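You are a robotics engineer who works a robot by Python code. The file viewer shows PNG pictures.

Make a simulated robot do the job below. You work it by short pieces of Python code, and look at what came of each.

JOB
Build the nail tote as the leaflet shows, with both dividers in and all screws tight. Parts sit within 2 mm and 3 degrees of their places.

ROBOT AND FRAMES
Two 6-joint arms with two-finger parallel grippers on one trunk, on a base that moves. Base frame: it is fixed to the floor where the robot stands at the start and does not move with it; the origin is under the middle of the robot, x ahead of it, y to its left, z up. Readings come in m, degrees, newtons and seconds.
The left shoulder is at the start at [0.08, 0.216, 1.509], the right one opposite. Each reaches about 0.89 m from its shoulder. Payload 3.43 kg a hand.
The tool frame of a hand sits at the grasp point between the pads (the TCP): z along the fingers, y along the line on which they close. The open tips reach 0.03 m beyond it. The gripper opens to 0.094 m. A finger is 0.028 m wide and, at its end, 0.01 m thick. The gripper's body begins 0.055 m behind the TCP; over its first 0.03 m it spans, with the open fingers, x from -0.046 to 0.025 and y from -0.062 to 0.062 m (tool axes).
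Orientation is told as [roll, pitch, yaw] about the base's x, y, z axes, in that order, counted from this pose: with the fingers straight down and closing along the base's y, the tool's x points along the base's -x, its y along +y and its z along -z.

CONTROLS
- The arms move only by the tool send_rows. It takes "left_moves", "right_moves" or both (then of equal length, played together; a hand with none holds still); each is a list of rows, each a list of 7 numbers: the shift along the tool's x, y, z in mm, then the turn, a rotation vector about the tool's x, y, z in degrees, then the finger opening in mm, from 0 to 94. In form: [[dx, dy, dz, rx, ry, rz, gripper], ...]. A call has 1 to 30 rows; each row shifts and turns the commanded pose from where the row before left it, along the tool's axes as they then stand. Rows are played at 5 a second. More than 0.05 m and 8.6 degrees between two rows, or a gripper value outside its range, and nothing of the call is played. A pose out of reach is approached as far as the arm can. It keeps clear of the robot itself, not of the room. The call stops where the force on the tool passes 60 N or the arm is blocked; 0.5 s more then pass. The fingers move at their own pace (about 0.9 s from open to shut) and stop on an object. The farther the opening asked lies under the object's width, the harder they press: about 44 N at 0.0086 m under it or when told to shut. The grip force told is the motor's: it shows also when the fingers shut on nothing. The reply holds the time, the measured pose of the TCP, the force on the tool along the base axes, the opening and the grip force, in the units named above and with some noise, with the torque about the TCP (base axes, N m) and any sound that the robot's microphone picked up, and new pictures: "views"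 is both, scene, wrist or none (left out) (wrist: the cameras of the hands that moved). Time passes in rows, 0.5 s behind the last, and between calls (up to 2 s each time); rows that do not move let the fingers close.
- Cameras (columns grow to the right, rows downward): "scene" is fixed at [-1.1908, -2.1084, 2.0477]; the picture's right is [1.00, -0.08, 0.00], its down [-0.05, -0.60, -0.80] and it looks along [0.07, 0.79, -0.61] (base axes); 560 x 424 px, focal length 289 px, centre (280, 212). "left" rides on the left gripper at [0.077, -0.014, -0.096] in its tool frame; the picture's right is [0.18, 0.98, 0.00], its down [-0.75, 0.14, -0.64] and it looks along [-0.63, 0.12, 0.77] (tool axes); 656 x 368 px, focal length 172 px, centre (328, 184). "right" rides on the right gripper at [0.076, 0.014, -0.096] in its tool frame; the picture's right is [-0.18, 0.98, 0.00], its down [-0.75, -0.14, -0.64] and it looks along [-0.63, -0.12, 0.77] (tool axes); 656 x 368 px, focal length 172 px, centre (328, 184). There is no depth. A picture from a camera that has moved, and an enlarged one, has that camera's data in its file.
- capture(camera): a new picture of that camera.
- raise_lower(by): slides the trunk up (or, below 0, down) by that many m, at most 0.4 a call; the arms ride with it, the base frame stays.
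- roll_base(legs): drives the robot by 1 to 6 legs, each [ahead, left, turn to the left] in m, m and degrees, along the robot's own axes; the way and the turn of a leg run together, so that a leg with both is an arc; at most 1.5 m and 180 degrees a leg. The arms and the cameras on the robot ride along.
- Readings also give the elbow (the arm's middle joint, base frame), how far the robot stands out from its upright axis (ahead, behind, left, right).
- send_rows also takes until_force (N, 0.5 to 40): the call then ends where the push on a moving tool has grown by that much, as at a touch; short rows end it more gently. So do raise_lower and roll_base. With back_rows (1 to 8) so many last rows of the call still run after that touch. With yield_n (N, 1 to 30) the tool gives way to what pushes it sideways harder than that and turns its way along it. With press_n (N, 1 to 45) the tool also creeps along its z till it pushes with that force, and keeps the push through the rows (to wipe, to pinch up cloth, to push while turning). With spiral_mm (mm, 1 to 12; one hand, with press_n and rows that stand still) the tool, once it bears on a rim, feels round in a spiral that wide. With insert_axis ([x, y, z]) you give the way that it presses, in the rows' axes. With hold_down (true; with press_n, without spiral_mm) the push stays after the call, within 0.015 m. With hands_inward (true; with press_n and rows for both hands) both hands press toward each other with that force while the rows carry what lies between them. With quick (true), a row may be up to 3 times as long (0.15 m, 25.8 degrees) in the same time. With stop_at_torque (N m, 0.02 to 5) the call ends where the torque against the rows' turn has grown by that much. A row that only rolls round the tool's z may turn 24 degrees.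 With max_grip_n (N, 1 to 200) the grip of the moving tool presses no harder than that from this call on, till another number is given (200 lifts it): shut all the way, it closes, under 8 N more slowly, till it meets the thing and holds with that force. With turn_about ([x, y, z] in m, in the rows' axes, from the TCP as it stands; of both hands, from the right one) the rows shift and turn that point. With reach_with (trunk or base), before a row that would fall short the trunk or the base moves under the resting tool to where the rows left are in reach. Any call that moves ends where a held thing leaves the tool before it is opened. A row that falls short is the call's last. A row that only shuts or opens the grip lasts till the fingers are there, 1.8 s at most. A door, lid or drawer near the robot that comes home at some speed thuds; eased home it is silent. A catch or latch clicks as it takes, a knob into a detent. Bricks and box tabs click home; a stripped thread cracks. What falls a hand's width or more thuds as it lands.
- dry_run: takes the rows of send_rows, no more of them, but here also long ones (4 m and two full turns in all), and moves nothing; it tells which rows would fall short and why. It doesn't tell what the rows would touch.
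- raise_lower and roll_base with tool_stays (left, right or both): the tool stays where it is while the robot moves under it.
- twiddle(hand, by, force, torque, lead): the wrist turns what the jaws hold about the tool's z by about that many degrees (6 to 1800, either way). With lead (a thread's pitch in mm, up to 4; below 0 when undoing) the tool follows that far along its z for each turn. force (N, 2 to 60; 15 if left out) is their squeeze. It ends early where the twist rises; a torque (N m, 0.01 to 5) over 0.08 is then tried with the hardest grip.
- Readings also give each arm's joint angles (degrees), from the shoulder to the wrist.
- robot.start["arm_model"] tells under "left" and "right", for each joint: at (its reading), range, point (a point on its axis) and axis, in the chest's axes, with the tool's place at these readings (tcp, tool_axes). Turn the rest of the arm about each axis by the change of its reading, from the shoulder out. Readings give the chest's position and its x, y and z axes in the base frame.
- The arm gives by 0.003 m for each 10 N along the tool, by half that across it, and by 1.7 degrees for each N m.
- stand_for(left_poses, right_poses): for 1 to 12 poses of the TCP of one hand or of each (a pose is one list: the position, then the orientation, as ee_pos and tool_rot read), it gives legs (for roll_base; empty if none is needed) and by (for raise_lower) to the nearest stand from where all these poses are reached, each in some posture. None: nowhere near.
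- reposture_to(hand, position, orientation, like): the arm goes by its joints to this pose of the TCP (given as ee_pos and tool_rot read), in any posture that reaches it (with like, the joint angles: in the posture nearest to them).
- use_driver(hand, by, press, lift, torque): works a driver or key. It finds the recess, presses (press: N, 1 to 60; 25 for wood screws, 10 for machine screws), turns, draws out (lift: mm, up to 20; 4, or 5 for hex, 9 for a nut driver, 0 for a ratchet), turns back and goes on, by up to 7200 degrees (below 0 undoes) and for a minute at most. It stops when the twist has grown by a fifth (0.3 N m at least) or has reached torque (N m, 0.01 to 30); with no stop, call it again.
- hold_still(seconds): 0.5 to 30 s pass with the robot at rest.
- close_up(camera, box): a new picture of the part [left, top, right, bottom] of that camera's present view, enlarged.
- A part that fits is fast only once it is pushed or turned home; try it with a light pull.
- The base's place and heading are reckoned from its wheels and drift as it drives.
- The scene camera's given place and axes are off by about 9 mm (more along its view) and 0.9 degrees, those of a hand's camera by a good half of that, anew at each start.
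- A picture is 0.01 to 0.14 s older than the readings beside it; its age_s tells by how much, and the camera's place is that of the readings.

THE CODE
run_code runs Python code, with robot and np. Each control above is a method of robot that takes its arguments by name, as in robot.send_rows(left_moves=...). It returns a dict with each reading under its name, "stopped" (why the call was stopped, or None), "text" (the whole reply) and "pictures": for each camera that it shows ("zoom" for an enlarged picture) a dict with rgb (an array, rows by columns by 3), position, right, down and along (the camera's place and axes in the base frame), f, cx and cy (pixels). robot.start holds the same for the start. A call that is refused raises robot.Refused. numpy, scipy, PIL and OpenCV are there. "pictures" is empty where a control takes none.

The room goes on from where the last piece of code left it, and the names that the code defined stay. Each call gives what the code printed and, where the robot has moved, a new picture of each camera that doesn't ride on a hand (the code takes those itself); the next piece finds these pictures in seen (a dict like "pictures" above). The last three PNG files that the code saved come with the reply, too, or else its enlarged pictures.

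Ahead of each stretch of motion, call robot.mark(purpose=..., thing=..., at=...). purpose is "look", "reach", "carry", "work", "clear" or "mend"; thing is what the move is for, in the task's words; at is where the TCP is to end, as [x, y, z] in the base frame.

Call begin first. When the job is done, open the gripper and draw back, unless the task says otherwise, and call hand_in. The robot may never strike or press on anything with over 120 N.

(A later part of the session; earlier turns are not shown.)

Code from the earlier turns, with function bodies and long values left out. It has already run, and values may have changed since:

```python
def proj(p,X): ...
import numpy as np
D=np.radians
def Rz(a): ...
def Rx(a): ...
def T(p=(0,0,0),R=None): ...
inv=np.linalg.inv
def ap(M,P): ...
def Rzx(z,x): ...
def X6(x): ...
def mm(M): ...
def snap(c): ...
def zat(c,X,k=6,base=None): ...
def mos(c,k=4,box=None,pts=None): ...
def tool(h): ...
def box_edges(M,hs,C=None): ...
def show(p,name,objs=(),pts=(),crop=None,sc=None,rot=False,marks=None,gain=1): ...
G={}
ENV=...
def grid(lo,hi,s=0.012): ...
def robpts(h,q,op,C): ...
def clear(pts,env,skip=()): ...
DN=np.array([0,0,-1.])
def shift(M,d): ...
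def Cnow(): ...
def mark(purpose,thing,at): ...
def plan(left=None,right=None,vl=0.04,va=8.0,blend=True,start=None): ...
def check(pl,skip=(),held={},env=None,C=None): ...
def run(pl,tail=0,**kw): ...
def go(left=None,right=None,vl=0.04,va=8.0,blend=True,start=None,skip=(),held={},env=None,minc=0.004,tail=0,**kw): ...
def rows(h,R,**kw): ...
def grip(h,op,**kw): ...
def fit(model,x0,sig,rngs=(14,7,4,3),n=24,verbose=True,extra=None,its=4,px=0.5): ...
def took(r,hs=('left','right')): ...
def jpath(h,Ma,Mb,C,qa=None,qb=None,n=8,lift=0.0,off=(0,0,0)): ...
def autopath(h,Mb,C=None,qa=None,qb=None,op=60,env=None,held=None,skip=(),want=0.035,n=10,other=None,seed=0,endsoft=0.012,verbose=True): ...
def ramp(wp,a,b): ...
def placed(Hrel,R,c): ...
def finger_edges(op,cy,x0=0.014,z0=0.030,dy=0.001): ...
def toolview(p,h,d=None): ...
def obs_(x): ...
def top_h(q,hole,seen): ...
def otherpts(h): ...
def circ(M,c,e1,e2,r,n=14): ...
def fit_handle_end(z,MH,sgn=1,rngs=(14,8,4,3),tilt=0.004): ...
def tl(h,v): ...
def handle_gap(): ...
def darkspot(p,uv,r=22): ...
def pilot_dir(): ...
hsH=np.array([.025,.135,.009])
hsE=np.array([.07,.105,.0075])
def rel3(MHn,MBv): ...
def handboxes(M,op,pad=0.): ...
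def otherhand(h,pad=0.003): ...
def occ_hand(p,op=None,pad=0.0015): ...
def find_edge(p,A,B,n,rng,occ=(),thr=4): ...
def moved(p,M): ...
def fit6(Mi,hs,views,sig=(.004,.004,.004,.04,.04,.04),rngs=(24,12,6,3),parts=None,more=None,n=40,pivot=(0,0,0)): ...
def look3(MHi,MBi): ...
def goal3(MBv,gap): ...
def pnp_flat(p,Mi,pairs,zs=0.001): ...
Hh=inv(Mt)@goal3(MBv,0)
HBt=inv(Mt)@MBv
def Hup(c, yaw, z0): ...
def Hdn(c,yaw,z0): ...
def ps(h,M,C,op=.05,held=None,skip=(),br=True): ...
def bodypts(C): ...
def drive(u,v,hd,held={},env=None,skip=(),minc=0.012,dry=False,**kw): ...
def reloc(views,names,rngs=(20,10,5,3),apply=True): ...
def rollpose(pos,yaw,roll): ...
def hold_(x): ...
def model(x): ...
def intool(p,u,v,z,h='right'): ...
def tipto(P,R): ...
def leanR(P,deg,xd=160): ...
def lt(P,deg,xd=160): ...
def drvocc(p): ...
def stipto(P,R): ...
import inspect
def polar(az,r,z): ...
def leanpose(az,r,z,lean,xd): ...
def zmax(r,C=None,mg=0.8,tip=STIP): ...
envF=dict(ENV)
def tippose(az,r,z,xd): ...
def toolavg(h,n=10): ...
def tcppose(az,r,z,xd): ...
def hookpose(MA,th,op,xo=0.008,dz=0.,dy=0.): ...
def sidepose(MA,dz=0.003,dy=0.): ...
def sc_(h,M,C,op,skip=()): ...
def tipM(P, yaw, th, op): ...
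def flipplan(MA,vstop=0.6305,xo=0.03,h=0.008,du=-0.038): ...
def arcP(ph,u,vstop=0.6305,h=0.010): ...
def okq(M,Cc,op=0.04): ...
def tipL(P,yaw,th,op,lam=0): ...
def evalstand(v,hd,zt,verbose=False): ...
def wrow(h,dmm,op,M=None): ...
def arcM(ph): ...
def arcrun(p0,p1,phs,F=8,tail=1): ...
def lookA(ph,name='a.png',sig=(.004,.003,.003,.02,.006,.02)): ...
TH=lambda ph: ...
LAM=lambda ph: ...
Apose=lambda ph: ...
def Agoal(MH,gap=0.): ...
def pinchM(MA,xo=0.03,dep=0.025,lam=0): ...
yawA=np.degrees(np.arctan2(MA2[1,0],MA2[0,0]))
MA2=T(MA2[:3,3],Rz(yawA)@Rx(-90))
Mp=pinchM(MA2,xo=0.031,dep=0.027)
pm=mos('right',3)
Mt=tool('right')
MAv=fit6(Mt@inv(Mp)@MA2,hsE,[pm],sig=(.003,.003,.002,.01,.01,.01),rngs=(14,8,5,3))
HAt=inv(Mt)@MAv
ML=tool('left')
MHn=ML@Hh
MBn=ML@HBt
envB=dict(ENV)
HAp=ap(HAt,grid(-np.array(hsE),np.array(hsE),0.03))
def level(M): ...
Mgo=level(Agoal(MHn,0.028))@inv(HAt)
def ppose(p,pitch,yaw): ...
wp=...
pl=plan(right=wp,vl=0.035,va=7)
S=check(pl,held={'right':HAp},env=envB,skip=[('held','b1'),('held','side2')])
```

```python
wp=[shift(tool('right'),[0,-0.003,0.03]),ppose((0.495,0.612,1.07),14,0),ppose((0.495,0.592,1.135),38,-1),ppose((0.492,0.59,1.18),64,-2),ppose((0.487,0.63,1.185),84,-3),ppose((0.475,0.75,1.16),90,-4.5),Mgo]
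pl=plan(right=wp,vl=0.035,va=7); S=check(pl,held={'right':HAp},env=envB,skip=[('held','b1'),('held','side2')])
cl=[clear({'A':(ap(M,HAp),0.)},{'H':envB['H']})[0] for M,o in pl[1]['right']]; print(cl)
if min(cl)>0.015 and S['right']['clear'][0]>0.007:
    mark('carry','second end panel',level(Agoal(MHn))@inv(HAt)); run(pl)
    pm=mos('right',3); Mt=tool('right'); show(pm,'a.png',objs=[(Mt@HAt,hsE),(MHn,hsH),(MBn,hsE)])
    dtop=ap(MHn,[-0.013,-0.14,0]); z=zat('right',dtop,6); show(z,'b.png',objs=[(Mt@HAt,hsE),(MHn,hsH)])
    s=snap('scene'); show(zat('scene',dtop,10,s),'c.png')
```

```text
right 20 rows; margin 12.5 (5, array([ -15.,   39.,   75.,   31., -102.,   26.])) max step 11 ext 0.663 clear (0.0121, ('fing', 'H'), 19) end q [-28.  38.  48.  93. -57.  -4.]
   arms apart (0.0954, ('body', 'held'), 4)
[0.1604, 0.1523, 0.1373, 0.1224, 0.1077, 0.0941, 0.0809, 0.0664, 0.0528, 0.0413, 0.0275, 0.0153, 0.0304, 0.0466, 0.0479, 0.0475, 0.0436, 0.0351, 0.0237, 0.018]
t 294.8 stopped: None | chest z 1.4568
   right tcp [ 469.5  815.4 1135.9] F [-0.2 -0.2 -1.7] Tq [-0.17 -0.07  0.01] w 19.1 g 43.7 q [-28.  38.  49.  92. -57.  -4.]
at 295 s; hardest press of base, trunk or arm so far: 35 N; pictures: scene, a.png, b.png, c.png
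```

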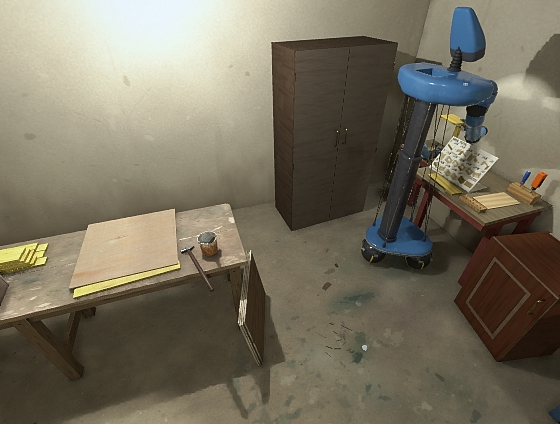

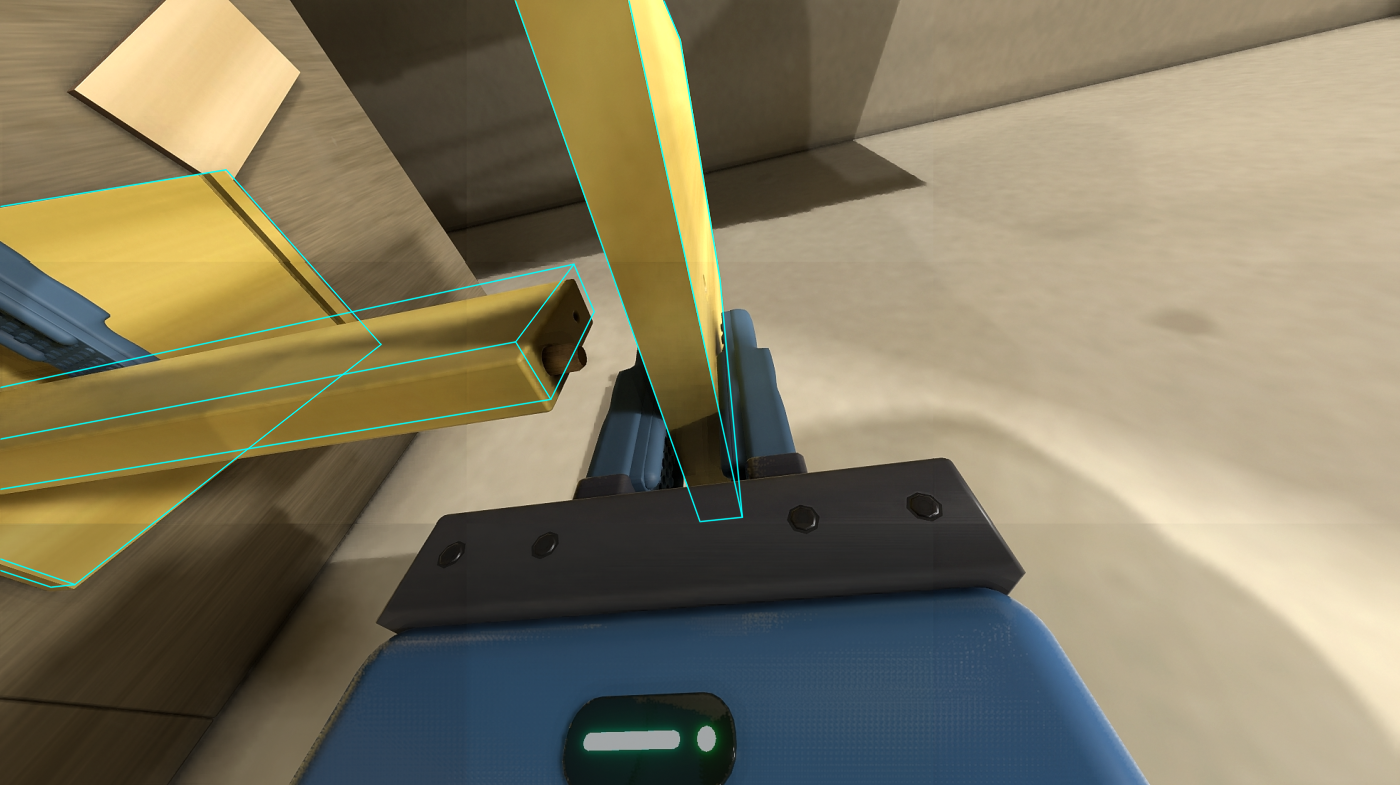

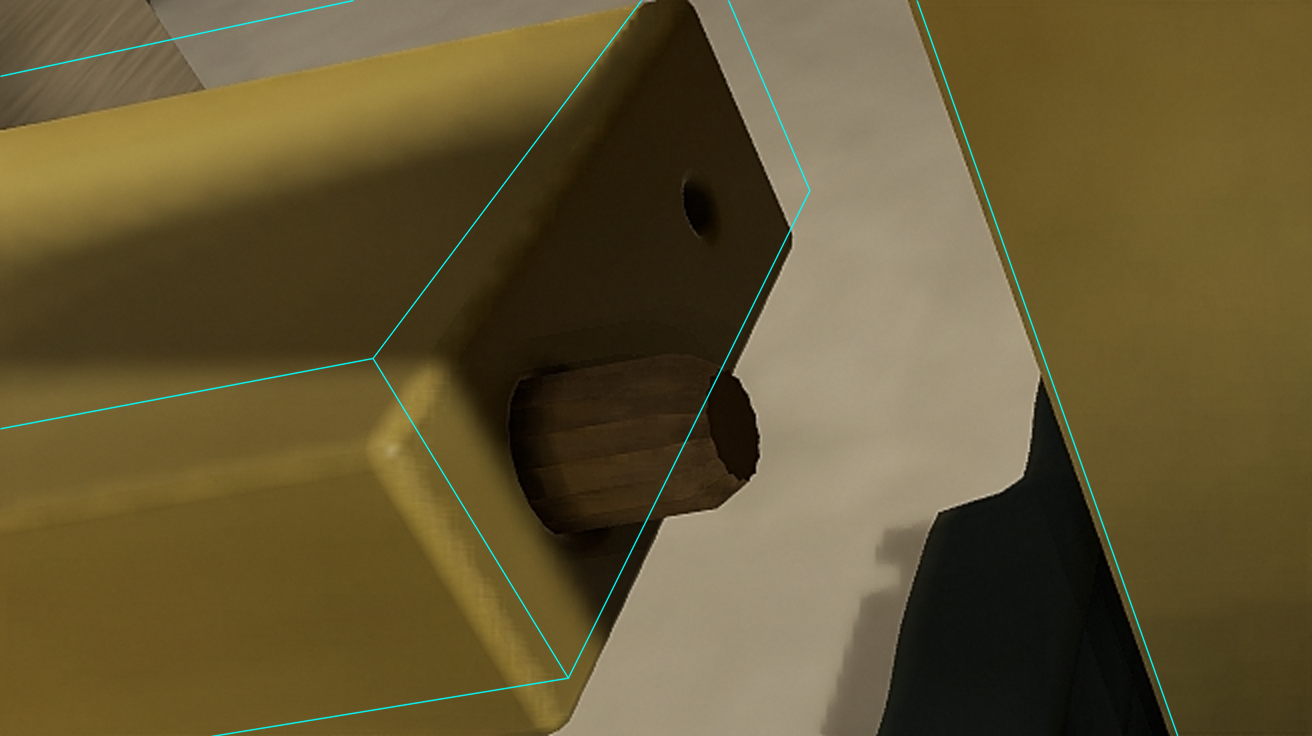

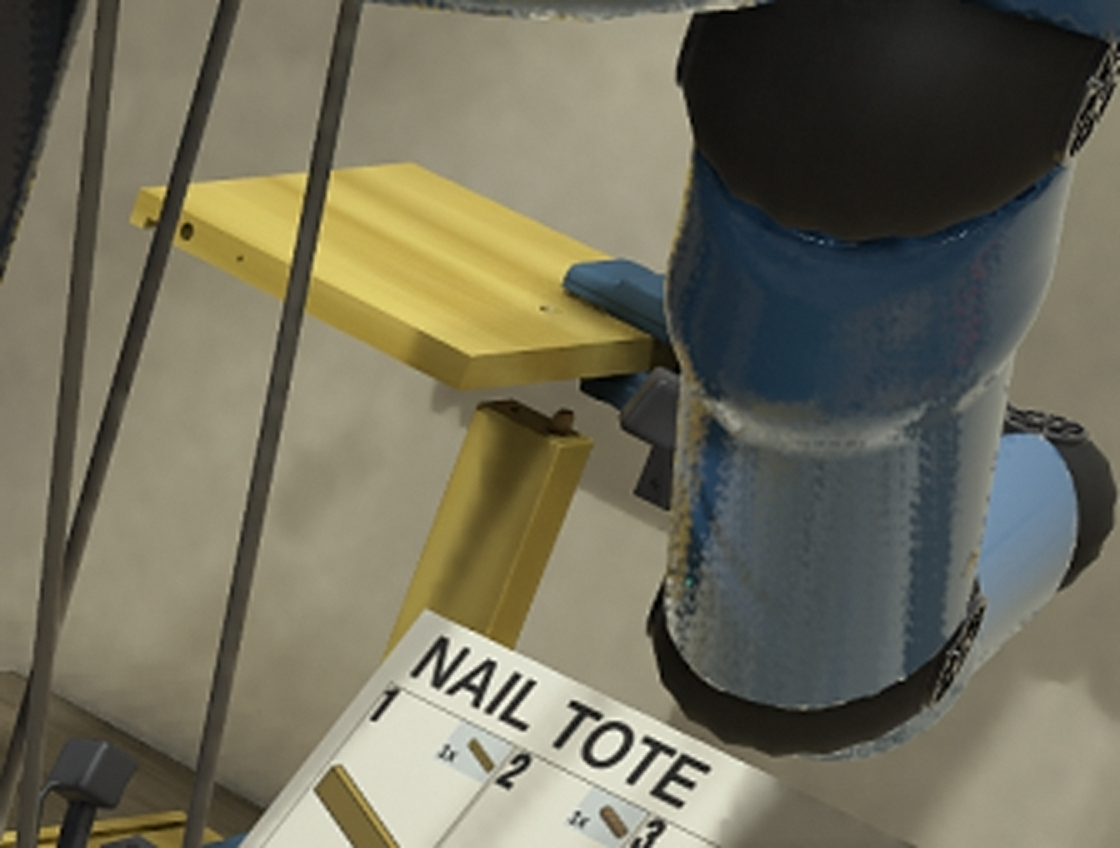

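```python
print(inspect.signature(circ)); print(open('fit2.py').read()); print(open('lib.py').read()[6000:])
HB_=inv(Hh)@HBt; print(mm(HB_))
```

```text
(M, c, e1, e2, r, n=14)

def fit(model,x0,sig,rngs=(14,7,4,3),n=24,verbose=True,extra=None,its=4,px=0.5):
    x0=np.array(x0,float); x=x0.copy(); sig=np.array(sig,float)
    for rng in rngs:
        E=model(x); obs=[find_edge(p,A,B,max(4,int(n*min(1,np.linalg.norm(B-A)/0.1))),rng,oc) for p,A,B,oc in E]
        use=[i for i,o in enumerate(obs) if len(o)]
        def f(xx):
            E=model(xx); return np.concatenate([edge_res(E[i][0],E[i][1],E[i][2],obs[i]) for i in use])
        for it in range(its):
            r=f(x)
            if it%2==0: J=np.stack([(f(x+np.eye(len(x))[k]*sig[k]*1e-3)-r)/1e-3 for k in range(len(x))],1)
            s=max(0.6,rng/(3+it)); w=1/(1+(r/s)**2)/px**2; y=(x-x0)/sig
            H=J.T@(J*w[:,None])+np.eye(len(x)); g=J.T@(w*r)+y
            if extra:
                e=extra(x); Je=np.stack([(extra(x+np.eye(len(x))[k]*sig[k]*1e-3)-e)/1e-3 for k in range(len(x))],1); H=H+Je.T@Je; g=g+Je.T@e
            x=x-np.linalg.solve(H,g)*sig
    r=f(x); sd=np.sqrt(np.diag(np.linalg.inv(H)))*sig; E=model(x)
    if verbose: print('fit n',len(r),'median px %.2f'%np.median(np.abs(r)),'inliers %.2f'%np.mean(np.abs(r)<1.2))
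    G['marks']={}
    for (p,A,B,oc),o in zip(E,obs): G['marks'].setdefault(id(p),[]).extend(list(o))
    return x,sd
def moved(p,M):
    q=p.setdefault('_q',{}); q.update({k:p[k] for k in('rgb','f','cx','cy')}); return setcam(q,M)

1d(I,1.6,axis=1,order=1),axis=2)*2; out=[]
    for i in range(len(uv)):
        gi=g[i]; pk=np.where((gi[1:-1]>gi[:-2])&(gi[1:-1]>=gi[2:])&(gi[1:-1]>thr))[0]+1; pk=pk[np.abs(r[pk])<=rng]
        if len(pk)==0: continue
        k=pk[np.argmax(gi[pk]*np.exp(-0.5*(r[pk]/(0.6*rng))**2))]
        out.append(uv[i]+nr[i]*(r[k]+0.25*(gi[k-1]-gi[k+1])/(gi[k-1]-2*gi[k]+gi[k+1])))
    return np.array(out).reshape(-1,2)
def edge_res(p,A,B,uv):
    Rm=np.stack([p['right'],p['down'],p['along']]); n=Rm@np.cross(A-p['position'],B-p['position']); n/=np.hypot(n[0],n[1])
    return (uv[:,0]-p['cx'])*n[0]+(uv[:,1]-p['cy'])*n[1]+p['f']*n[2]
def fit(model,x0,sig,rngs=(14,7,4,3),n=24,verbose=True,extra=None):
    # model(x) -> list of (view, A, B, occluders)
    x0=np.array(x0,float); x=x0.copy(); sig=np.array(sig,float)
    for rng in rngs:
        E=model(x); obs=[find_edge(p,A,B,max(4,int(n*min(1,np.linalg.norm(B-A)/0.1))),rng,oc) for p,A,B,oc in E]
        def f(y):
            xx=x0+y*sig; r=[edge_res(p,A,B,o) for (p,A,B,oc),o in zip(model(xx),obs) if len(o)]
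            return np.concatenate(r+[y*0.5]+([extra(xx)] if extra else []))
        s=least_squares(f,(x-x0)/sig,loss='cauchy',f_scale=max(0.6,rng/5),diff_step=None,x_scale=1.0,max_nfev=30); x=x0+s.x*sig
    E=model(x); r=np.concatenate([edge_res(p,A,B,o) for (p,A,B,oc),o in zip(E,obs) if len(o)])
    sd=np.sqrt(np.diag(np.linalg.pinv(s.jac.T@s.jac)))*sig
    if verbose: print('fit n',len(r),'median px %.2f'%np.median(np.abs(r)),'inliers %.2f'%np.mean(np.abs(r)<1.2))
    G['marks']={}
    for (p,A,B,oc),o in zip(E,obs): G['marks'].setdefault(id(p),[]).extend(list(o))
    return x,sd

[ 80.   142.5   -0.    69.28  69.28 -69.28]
at 295 s; hardest press of base, trunk or arm so far: 35 N; pictures: none, as the robot has not moved
```

```python
HB_=T((0.080,0.1425,0),np.array([[0,1,0],[0,0,-1],[-1,0,0.]])@np.diag([-1,1,-1]))
print(mm(inv(inv(Hh)@HBt)@HB_))
def fitframe(MH,pm,pts,sig=(.003,.003,.003,.015,.01,.015),rngs=(14,8,5,3),occ=None,inset=0.0004):
    hh=np.array(hsH)-[inset,0,inset]
    EB=box_edges(MH@HB_,hsE,pm['position']); EB=[(ap(HB_,a),ap(HB_,b)) for a,b in EB]
    EB=[(a+(b-a)*i/2,a+(b-a)*(i+1)/2) for a,b in EB for i in range(2)]
    c=ap(inv(MH),pm['position']); ang=[(np.arctan2(sz*hh[2]-c[2],sx*hh[0]-c[0]),sx,sz) for sx in(-1,1) for sz in(-1,1)]; a0=np.arctan2(-c[2],-c[0]); ang.sort(key=lambda t:(t[0]-a0+np.pi)%(2*np.pi))
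    EH=[(np.array([sx*hh[0],y,sz*hh[2]]),np.array([sx*hh[0],y+0.06,sz*hh[2]])) for _,sx,sz in(ang[0],ang[-1]) for y in(-0.13,-0.07,-0.01)]
    Pv=T((0,0.135,0)); Mx=lambda x:MH@Pv@X6(x)@inv(Pv)
    def model(x):
        M=Mx(x); oc=list(occ or []); return [(pm,ap(M,a),ap(M,b),oc+[(M,np.array(hsH)+0.001)]) for a,b in EB]+[(pm,ap(M,a),ap(M,b),oc) for a,b in EH]
    def extra(x): return np.concatenate([(proj(z,ap(Mx(x),P))-np.array(uv))/0.25 for z,P,uv in pts]) if pts else np.zeros(1)
    x,sd=fit(model,np.zeros(6),sig,rngs,n=24,extra=extra); print(mm(X6(x)),np.round(sd*np.r_[[1000]*3,[57.3]*3],2),'pt res',np.round(extra(x)*0.25,1)); return Mx(x)
pm=mos('right',4); Mt=tool('right'); oc=occ_hand(pm)+otherhand('left',0.006)
pts=[(z,[-0.013,-0.145,0],(733/2,427/2)),(z,[-0.013,-0.135,0],(539/2,456/2)),(z,[0.013,-0.135,0],(700/2,208/2))]
MHv=fitframe(MHn,pm,pts,occ=oc+[(Mt@HAt,np.array(hsE))])
show(pm,'a.png',objs=[(MHv,hsH),(MHv@HB_,hsE)],crop=(0,250,1300,1150),marks=G['marks'][id(pm)],gain=1.3)
pm['occ']=occ_hand(pm)
MAv=fit6(Mt@HAt,hsE,[pm],sig=(.002,.002,.001,.01,.01,.01),rngs=(8,5,3)); 
print('A wrt goal',mm(inv(Agoal(MHv))@MAv),'hole offset',np.round(ap(inv(Agoal(MHv))@MAv,[0,-0.093,-0.0075])*1000-[0,-93,-7.5],2))
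z2=zat('right',ap(MAv,[0,-0.067,0.0075]),8); show(z2,'b.png',objs=[(MAv,hsE)],pts=[ap(MAv,[0,-0.067,0.0075]),ap(MAv,[0.0046,-0.065,0.0075]),ap(MAv,[-0.0046,-0.069,0.0075])])
z3=zat('right',ap(MAv,[-0.07,0.105,0.0075]),6); show(z3,'c.png',objs=[(MAv,hsE)])
```

```text
[  -0.   -0.   -0.   -0. -180.    0.]
fit n 165 median px 0.26 inliers 0.81
[-0.38  1.73 -0.6   0.47 -0.34 -0.27] [0.03 0.04 0.03 0.01 0.02 0.01] pt res [ 0.6 -0.9  3.2  0.6 -4.8  0. ]
fit n 144 median px 0.03 inliers 1.00
  delta [ 0.68  0.72 -0.78 -0.1   0.18  0.41] sd [0.13 0.08 0.02 0.01 0.02 0.08]
A wrt goal [-1.26  0.38 28.78 -0.43  0.37 -0.06] hole offset [-1.4   0.32 29.49]
at 295 s; hardest press of base, trunk or arm so far: 35 N; pictures: a.png, b.png, c.png
```

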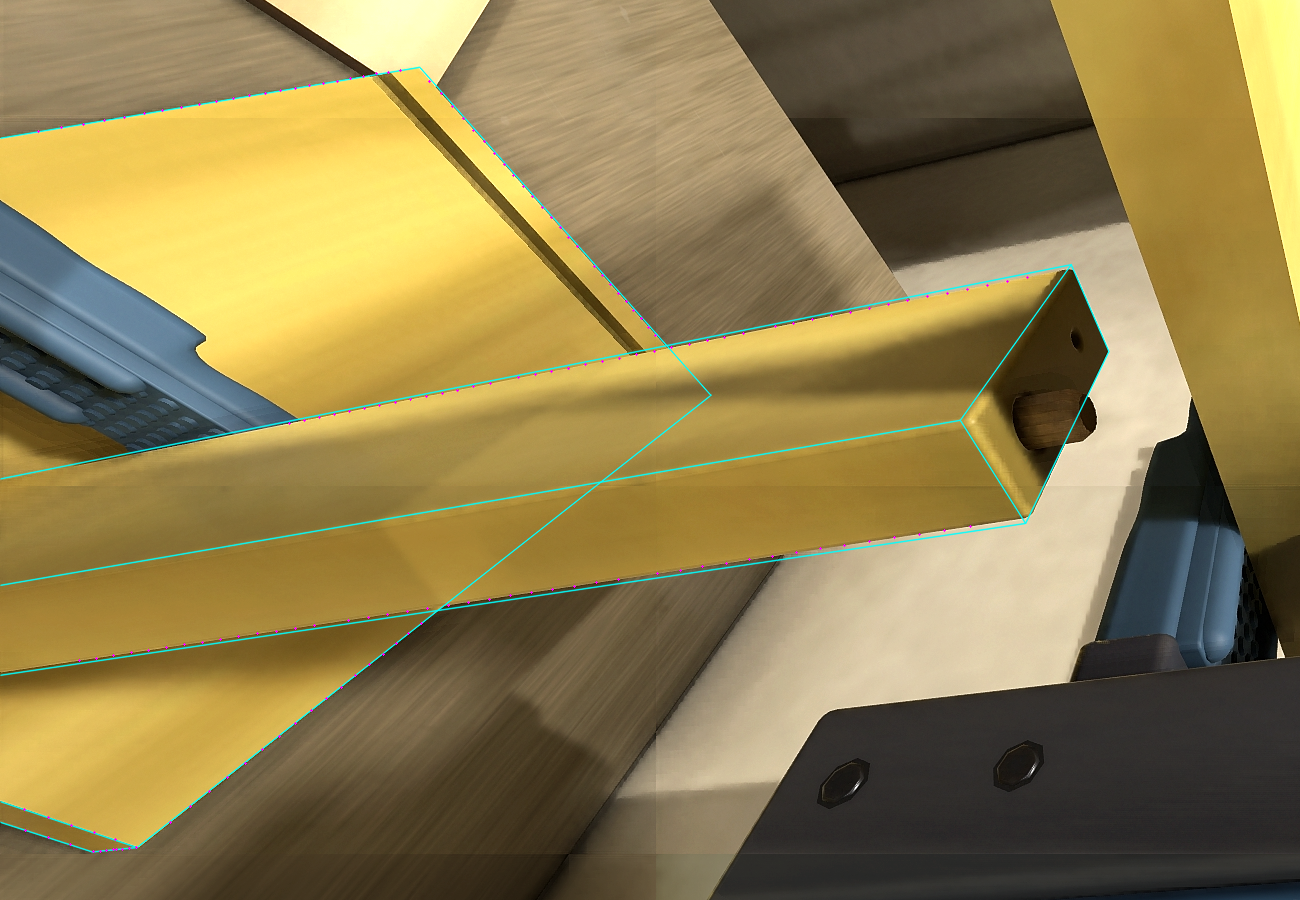

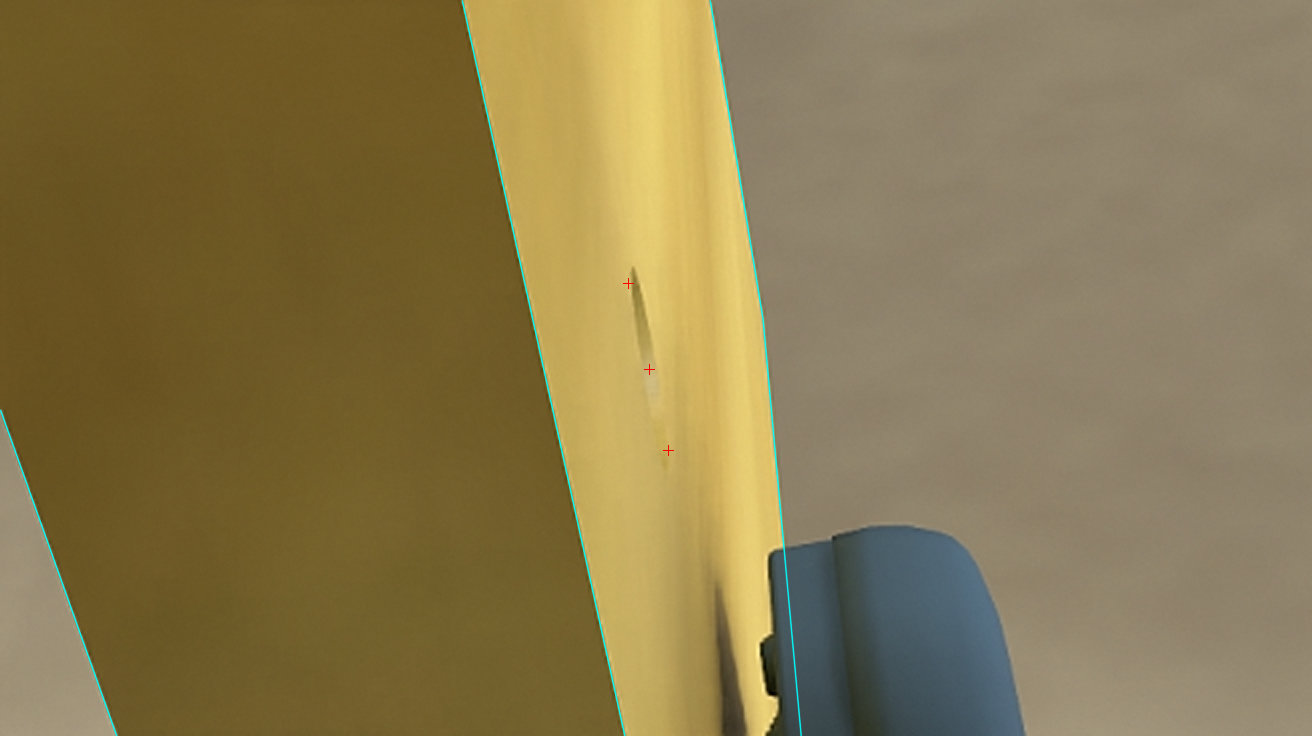

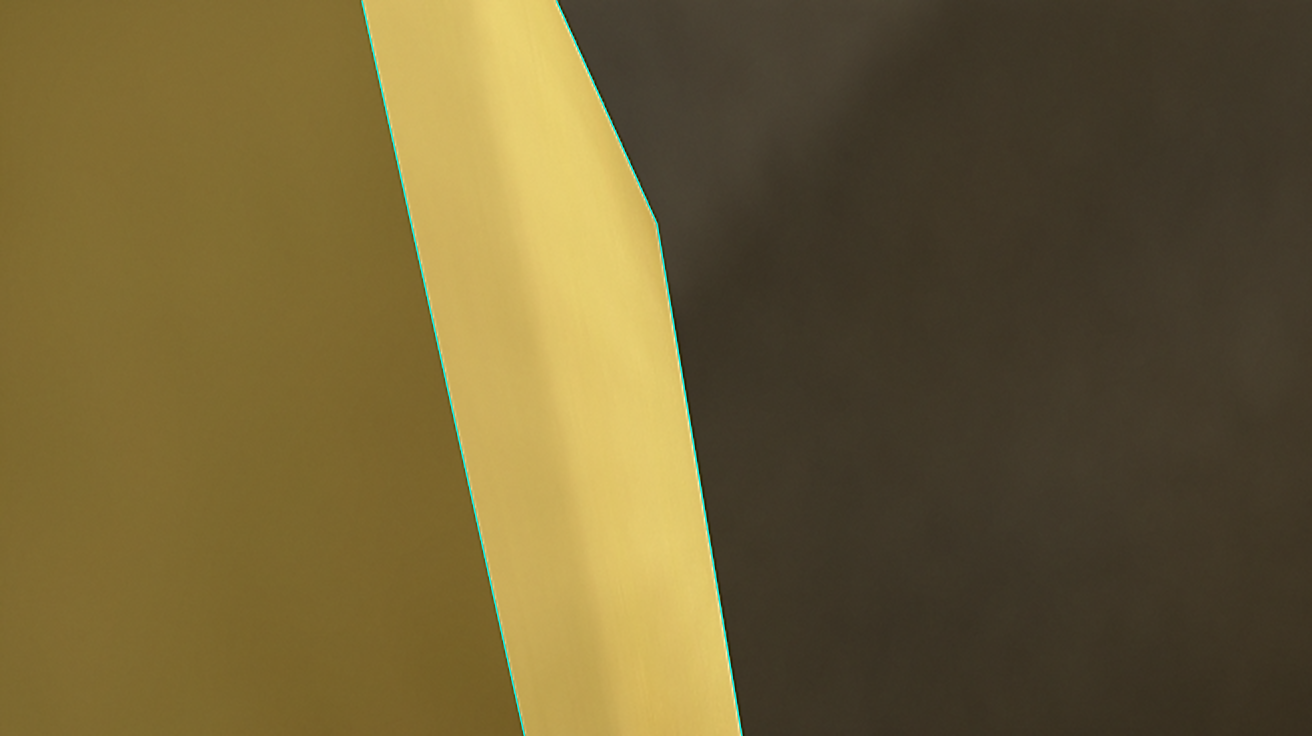

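```python
HAt=inv(Mt)@MAv; occA=oc+[(MAv,np.array(hsE))]
def rep(MH): print('   A wrt goal',mm(inv(Agoal(MH))@MAv),'hole',np.round(ap(inv(Agoal(MH))@MAv,[0,-0.093,-0.0075])*1000-[0,-93,-7.5],2))
for ins in (0.0002,0.0006,0.0008): rep(fitframe(MHv,pm,pts,occ=occA,inset=ins,rngs=(6,4,3)))
rep(fitframe(MHv,pm,[],occ=occA,inset=0.0006,rngs=(6,4,3)))
rep(fitframe(MHv,pm,pts[:1],occ=occA+[(MHv@T((0,-0.04,0)),np.array([.04,.1,.02]))],rngs=(6,4,3)))
print('frame tilt',np.degrees(-MHv[:2,1]))
```

```text
fit n 165 median px 1.00 inliers 0.66
[0.12 0.27 0.06 0.07 0.04 0.07] [0.03 0.04 0.04 0.01 0.02 0.01] pt res [ 0.5 -0.9  3.6  0.4 -5.1  0.6]
   A wrt goal [-1.62 -0.12 29.15 -0.36  0.3  -0.02] hole [-1.69 -0.17 29.73]
fit n 162 median px 0.58 inliers 0.69
[-0.54 -1.08  0.42 -0.12  0.22 -0.28] [0.05 0.05 0.04 0.01 0.02 0.02] pt res [ 1.  -0.3  1.7  1.3 -3.4 -1. ]
   A wrt goal [-0.55  2.41 27.3  -0.71  0.48  0.17] hole [-0.33  2.32 28.46]
fit n 149 median px 0.56 inliers 0.78
[-2.41 -1.73  1.01 -0.13  0.48 -0.14] [0.05 0.05 0.05 0.01 0.03 0.01] pt res [ 1.6 -0.9  0.9  1.2 -3.3 -1.7]
   A wrt goal [-0.26  3.5  26.86 -0.57  0.49  0.42] hole [ 0.37  3.43 27.78]
fit n 164 median px 0.24 inliers 0.92
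[-0.03  0.95 -0.38 -0.19 -0.21 -0.16] [0.03 0.09 0.03 0.01 0.02 0.02] pt res [0.]
   A wrt goal [-0.3   1.28 29.51 -0.59  0.56 -0.26] hole [-0.8   1.21 30.48]
fit n 61 median px 0.10 inliers 0.98
[ 0.01  0.34 -0.23  0.02 -0.13  0.09] [0.03 0.04 0.04 0.01 0.02 0.01] pt res [ 0. -0.]
   A wrt goal [-1.4  -0.1  29.25 -0.34  0.35 -0.18] hole [-1.74 -0.14 29.81]
frame tilt [-0.2475 -0.2823]
at 295 s; hardest press of base, trunk or arm so far: 35 N; pictures: none, as the robot has not moved
```

```python
MHv=fitframe(MHv,pm,pts[:1],occ=occA,inset=0.0005,rngs=(6,4,3)); rep(MHv)
Mg=Agoal(MHv,0.0125)@inv(HAt)
go(right=[Mg],vl=0.01,env=ENV)
pm=mos('right',4); Mt=tool('right'); oc=occ_hand(pm)+otherhand('left',0.006); MAv=Mt@HAt; occA=oc+[(MAv,np.array(hsE))]
MHv2=fitframe(MHv,pm,[],occ=occA,inset=0.0005,rngs=(12,8,5,3)); rep(MHv2)
z=zat('right',ap(MHv2,[-0.013,-0.14,0]),8); show(z,'b.png',objs=[(MAv,hsE),(MHv2,hsH)],gain=1.8,pts=[ap(MHv2,[-0.013,-0.135,0]),ap(MHv2,[-0.013,-0.145,0]),ap(MHv2,[0.013,-0.135,0])])
```

```text
fit n 164 median px 0.19 inliers 0.95
[-0.08  0.23 -0.21 -0.02 -0.15  0.06] [0.03 0.03 0.02 0.01 0.01 0.01] pt res [-0.3 -0.8]
   A wrt goal [-1.15  0.11 29.1  -0.37  0.39 -0.2 ] hole [-1.52  0.07 29.7 ]
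right 3 rows; margin 40.3 (2, array([-28.,  39.,  42.,  96., -58., -10.])) max step 3 ext 0.661 clear (0.0259, ('fore', 'leaf'), 2) end q [-28.  39.  42.  96. -58. -10.]
   arms apart (0.1617, ('fing', 'body'), 2)
t 295.7 stopped: None | chest z 1.4568
   right tcp [ 470.6  816.  1120.4] F [-0.7 -0.  -2.2] Tq [-0.16 -0.06  0.01] w 19.1 g 43.6 q [-28.  39.  43.  95. -57. -10.]
fit n 166 median px 0.17 inliers 0.97
[ 0.04 -0.46  0.74  0.05 -0.01 -0.08] [0.03 0.08 0.03 0.01 0.01 0.02] pt res [0.]
   A wrt goal [ 0.37  1.04 13.23 -0.2   0.15 -0.19] hole [ 0.05  1.02 13.56]
at 296 s; hardest press of base, trunk or arm so far: 35 N; pictures: scene, b.png
```

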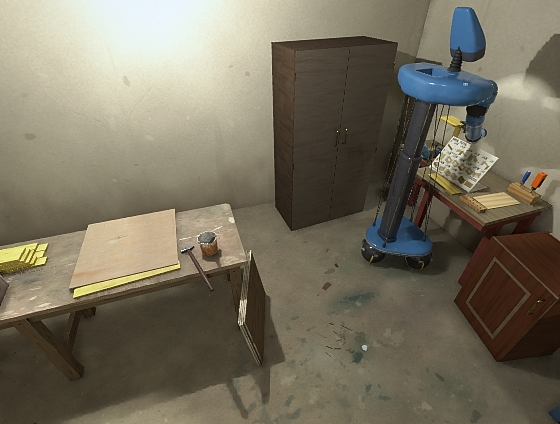

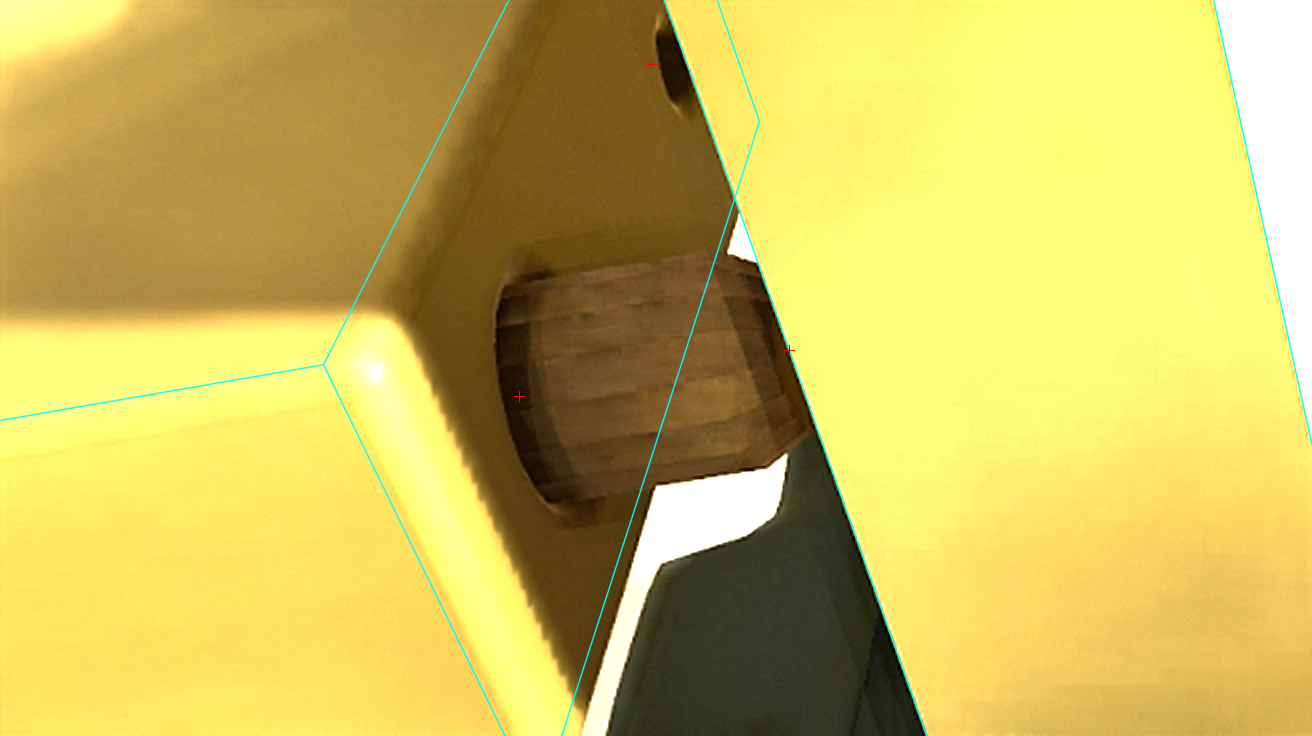

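```python
mark('work','second end panel',Agoal(MHv2)@inv(HAt))
rows('right',[[0,-2.2,-0.4,0,0,0,0]])
ax=[float(a) for a in tool('right')[:3,:3].T@DN]
rows('right',[[0,0,0,0,0,0,0]]*3,press_n=20,spiral_mm=1.5,insert_axis=ax); took(G['last'],['left'])
pm=mos('right',4); Mt=tool('right'); oc=occ_hand(pm)+otherhand('left',0.006); pm['occ']=occ_hand(pm)
MAv=fit6(Mt@HAt,hsE,[pm],sig=(.002,.002,.001,.01,.01,.01),rngs=(10,6,3)); occA=oc+[(MAv,np.array(hsE))]
MHv3=fitframe(MHv2,pm,[],occ=occA,inset=0.0005,rngs=(16,8,5,3)); rep(MHv3)
z=zat('right',ap(MHv3,[-0.013,-0.135,0]),6); show(z,'b.png',objs=[(MAv,hsE),(MHv3,hsH)],gain=1.5); show(pm,'a.png',objs=[(MAv,hsE),(MHv3@HB_,hsE)])
```

```text
t 296.4 stopped: None | chest z 1.4568
   right tcp [ 468.5  816.1 1117.7] F [ 0.4  0.4 -0.7] Tq [-0.18 -0.06  0.02] w 19.1 g 44.1 q [-28.  40.  41.  96. -58. -11.]
t 313.4 stopped: None | chest z 1.4565
   right tcp [ 470.5  816.  1108.1] F [ 2.5 -6.8  6.3] Tq [-0.14 -0.2   0.26] w 19.1 g 44.2 q [-29.  40.  39.  97. -56. -12.]
   > the right tool went since the first touch: [0.0, -0.0002, -0.0045]
t 313.4 stopped: None | chest z 1.4565
   left tcp [415.  822.3 882.6] F [-0.8  2.1  0.8] Tq [-0.2  -0.17 -0.03] w 49.4 g 43.2 q [ 14.   5.  40. 157. -56.  17.]
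   > the right tool went since the first touch: [0.0, -0.0002, -0.0045]
fit n 145 median px 0.03 inliers 1.00
  delta [-0.    0.01  0.13  0.15 -0.23  0.05] sd [0.12 0.08 0.02 0.01 0.02 0.07]
fit n 170 median px 0.20 inliers 0.98
[ 0.06 -0.74  0.   -0.24  0.04 -0.02] [0.03 0.08 0.03 0.01 0.01 0.02] pt res [0.]
   A wrt goal [ 2.31  1.45  0.23 -0.3   0.49 -0.83] hole [0.9  1.42 0.72]
at 313 s; hardest press of base, trunk or arm so far: 35 N; pictures: scene, b.png, a.png
```

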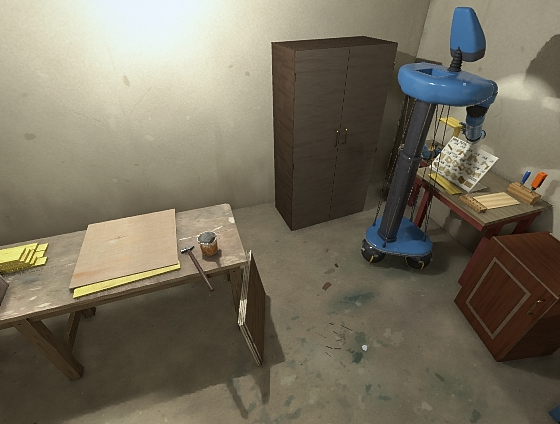

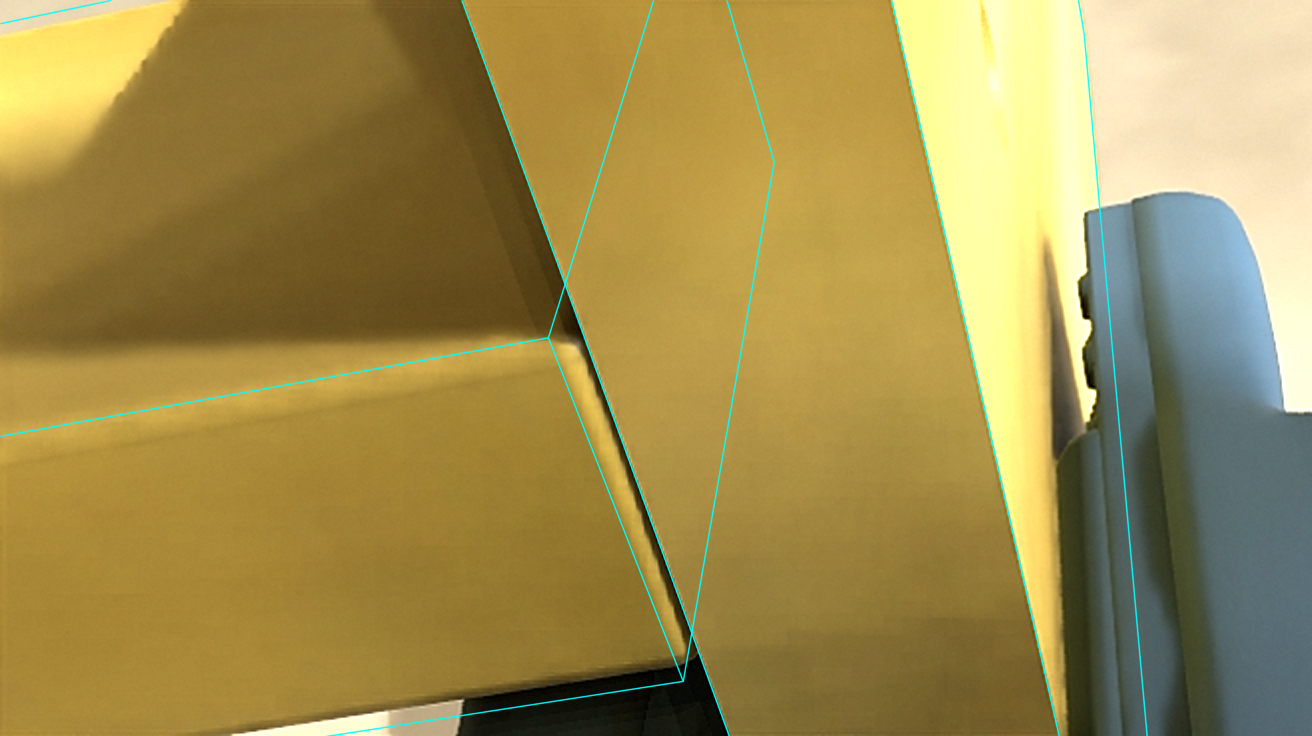

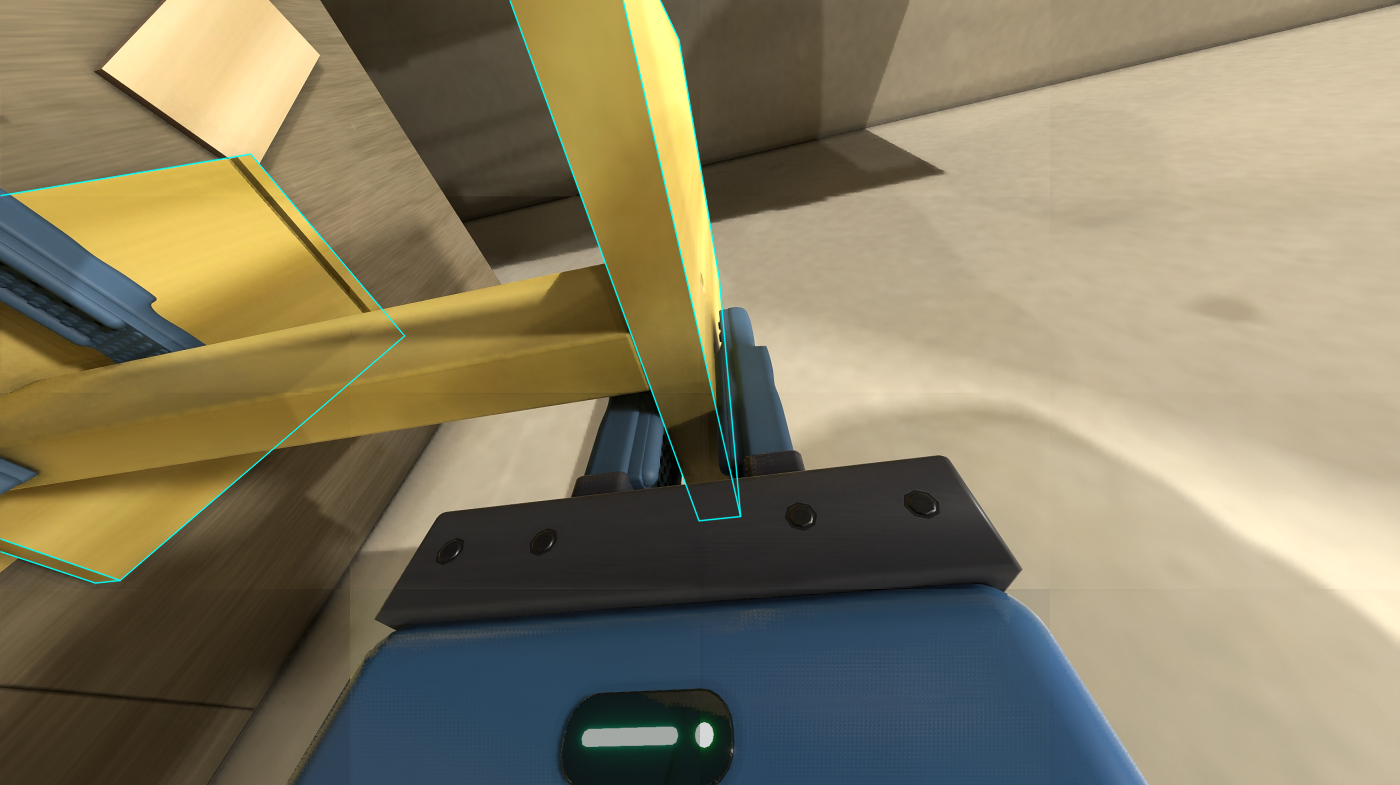

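```python
def twistfit(MH,tw0=0.,k=4,rngs=(12,7,4,3),name='a.png'):
    pm=mos('right',k); oc=occ_hand(pm); ocl=otherhand('left',0.006); hh=np.array(hsH)-[0.0005,0,0.0005]
    Pv=T((-0.013,-0.135,0)); Ph=T((0,-0.093,-0.0075))
    def P(x):
        M=MH@Pv@X6(x[:6])@inv(Pv); return M,Agoal(M)@Ph@X6(np.r_[0,0,x[9],x[7],x[8],x[6]])@inv(Ph)
    x0=np.zeros(10); x0[6]=D(tw0); M0,A0=P(x0)
    sp=lambda E,n:[(a+(b-a)*i/n,a+(b-a)*(i+1)/n) for a,b in E for i in range(n)]
    EB=sp([(ap(HB_,a),ap(HB_,b)) for a,b in box_edges(M0@HB_,hsE,pm['position'])],2); EA=sp(box_edges(A0,hsE,pm['position']),3)
    c=ap(inv(M0),pm['position']); ang=[(np.arctan2(sz*hh[2]-c[2],sx*hh[0]-c[0]),sx,sz) for sx in(-1,1) for sz in(-1,1)]; a0=np.arctan2(-c[2],-c[0]); ang.sort(key=lambda t:(t[0]-a0+np.pi)%(2*np.pi))
    EH=[(np.array([sx*hh[0],y,sz*hh[2]]),np.array([sx*hh[0],y+0.06,sz*hh[2]])) for _,sx,sz in(ang[0],ang[-1]) for y in(-0.13,-0.07)]
    def model(x):
        M,A=P(x); oA=[(A,np.array(hsE))]
        return [(pm,ap(M,a),ap(M,b),oc+ocl+oA+[(M,np.array(hsH)+0.001)]) for a,b in EB]+[(pm,ap(M,a),ap(M,b),oc+ocl+oA) for a,b in EH]+[(pm,ap(A,a),ap(A,b),oc) for a,b in EA]
    x,sd=fit(model,x0,[.003,.003,.003,.015,.015,.015,.015,.008,.008,.001],rngs,n=40)
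    print('twist %.2f +-%.2f'%(np.degrees(x[6]),np.degrees(sd[6])),'tilt',np.round(np.degrees(x[7:9]),2),'gap %.2f'%(x[9]*1000)); M,A=P(x)
    show(pm,name,objs=[(A,hsE),(M@HB_,hsE)],marks=G['marks'][id(pm)]); return M,A
MHs=MAv@T((0,-0.093,-0.0075))@T(R=Rz(0.83))@T((0,0.093,0.0075))@inv(Agoal(np.eye(4)))
MHs=T(ap(MAv,[0,-0.093,-0.0075])-MHv3[:3,:3]@[-0.013,-0.135,0],MHv3[:3,:3])
MHj,MAj=twistfit(MHs,-0.83); MHj,MAj=twistfit(MHj,-0.7,k=6,rngs=(8,5,3))
```

```text
fit n 401 median px 0.19 inliers 0.95
twist -1.21 +-0.04 tilt [-0.25  0.47] gap 0.67
fit n 352 median px 0.20 inliers 0.95
twist -0.99 +-0.03 tilt [0.25 0.31] gap -1.11
at 313 s; hardest press of base, trunk or arm so far: 35 N; pictures: a.png
```

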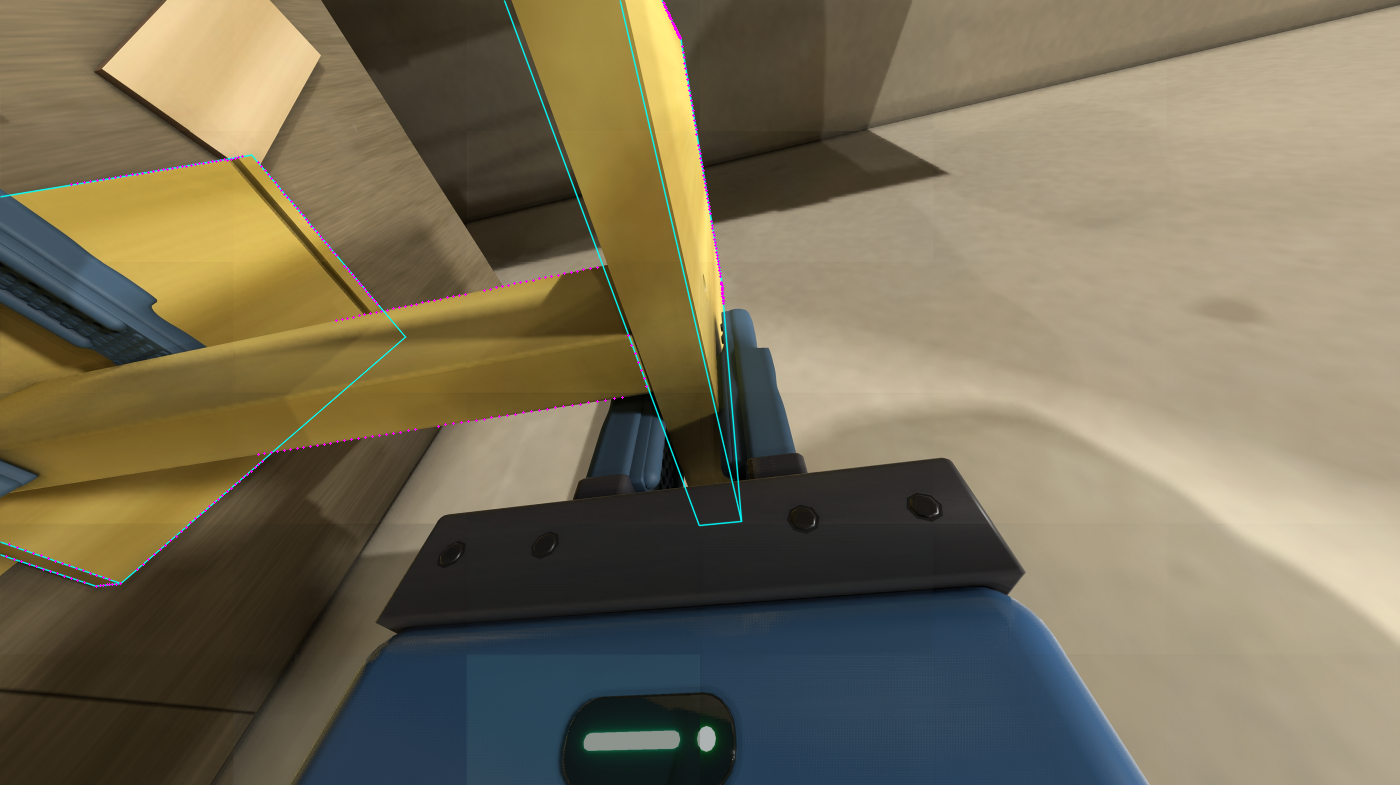

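```python
def twist2(MH,MA,k=4,name='a.png',rngs=(12,7,4,3)):
    pm=mos('right',k); oc=occ_hand(pm); pm['occ']=oc
    A=fit6(MA,hsE,[pm],sig=(.002,.002,.001,.01,.01,.01),rngs=rngs); mk=list(G['marks'][id(pm)])
    pm['occ']=oc+otherhand('left',0.006)+[(A,np.array(hsE)),(MH,np.array(hsH)+0.002)]
    gro=[(np.array([a,y,0.0075]),np.array([a+0.07,y,0.0075])) for a in(-0.07,0) for y in (0.0954,0.0885)]
    B=fit6(MH@HB_,hsE,[pm],sig=(.003,.003,.003,.015,.015,.015),rngs=rngs,n=60); mk+=G['marks'][id(pm)]
    MH2=B@inv(HB_); print('A wrt goal',mm(inv(Agoal(MH2))@A),'hole',np.round(ap(inv(Agoal(MH2))@A,[0,-0.093,-0.0075])*1000-[0,-93,-7.5],2))
    show(pm,name,objs=[(A,hsE),(B,hsE)],marks=mk); return MH2,A
print(np.round(MHv3@HB_,2))
for k in (3,4,5): MHj,MAj=twist2(MHv3,MAv,k)
```

```text
[[-1.    0.08  0.01  0.45]
 [ 0.08  1.    0.01  0.9 ]
 [-0.01  0.01 -1.    0.82]
 [ 0.    0.    0.    1.  ]]
fit n 143 median px 0.05 inliers 1.00
  delta [ 0.28 -0.46  0.91  0.25 -0.15 -0.15] sd [0.17 0.11 0.02 0.01 0.03 0.1 ]
fit n 175 median px 0.13 inliers 1.00
  delta [-0.28 -1.52 -2.43  0.58  0.54  0.12] sd [0.03 0.03 0.11 0.06 0.11 0.04]
A wrt goal [-0.36 -0.36 -1.27  0.54 -0.2  -0.85] hole [-1.72 -0.27 -2.15]
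fit n 145 median px 0.03 inliers 1.00
  delta [-0.  0. -0. -0.  0.  0.] sd [0.12 0.08 0.02 0.01 0.02 0.07]
fit n 175 median px 0.02 inliers 0.99
  delta [ 0.07 -0.05 -0.35  0.27  0.2   0.1 ] sd [0.02 0.02 0.08 0.04 0.08 0.03]
A wrt goal [ 1.38  0.18 -0.11 -0.03  0.29 -0.73] hole [ 0.16  0.18 -0.06]
fit n 144 median px 0.17 inliers 1.00
  delta [ 0.17 -0.51  0.39  0.13  0.02 -0.22] sd [0.1  0.07 0.01 0.01 0.02 0.06]
fit n 177 median px 0.13 inliers 0.97
  delta [-0.7  -1.87 -2.2   0.71  0.13  0.21] sd [0.02 0.02 0.07 0.04 0.07 0.02]
A wrt goal [ 1.14 -0.67 -1.56  0.53  0.39 -0.83] hole [-0.26 -0.59 -2.43]
at 313 s; hardest press of base, trunk or arm so far: 35 N; pictures: a.png
```

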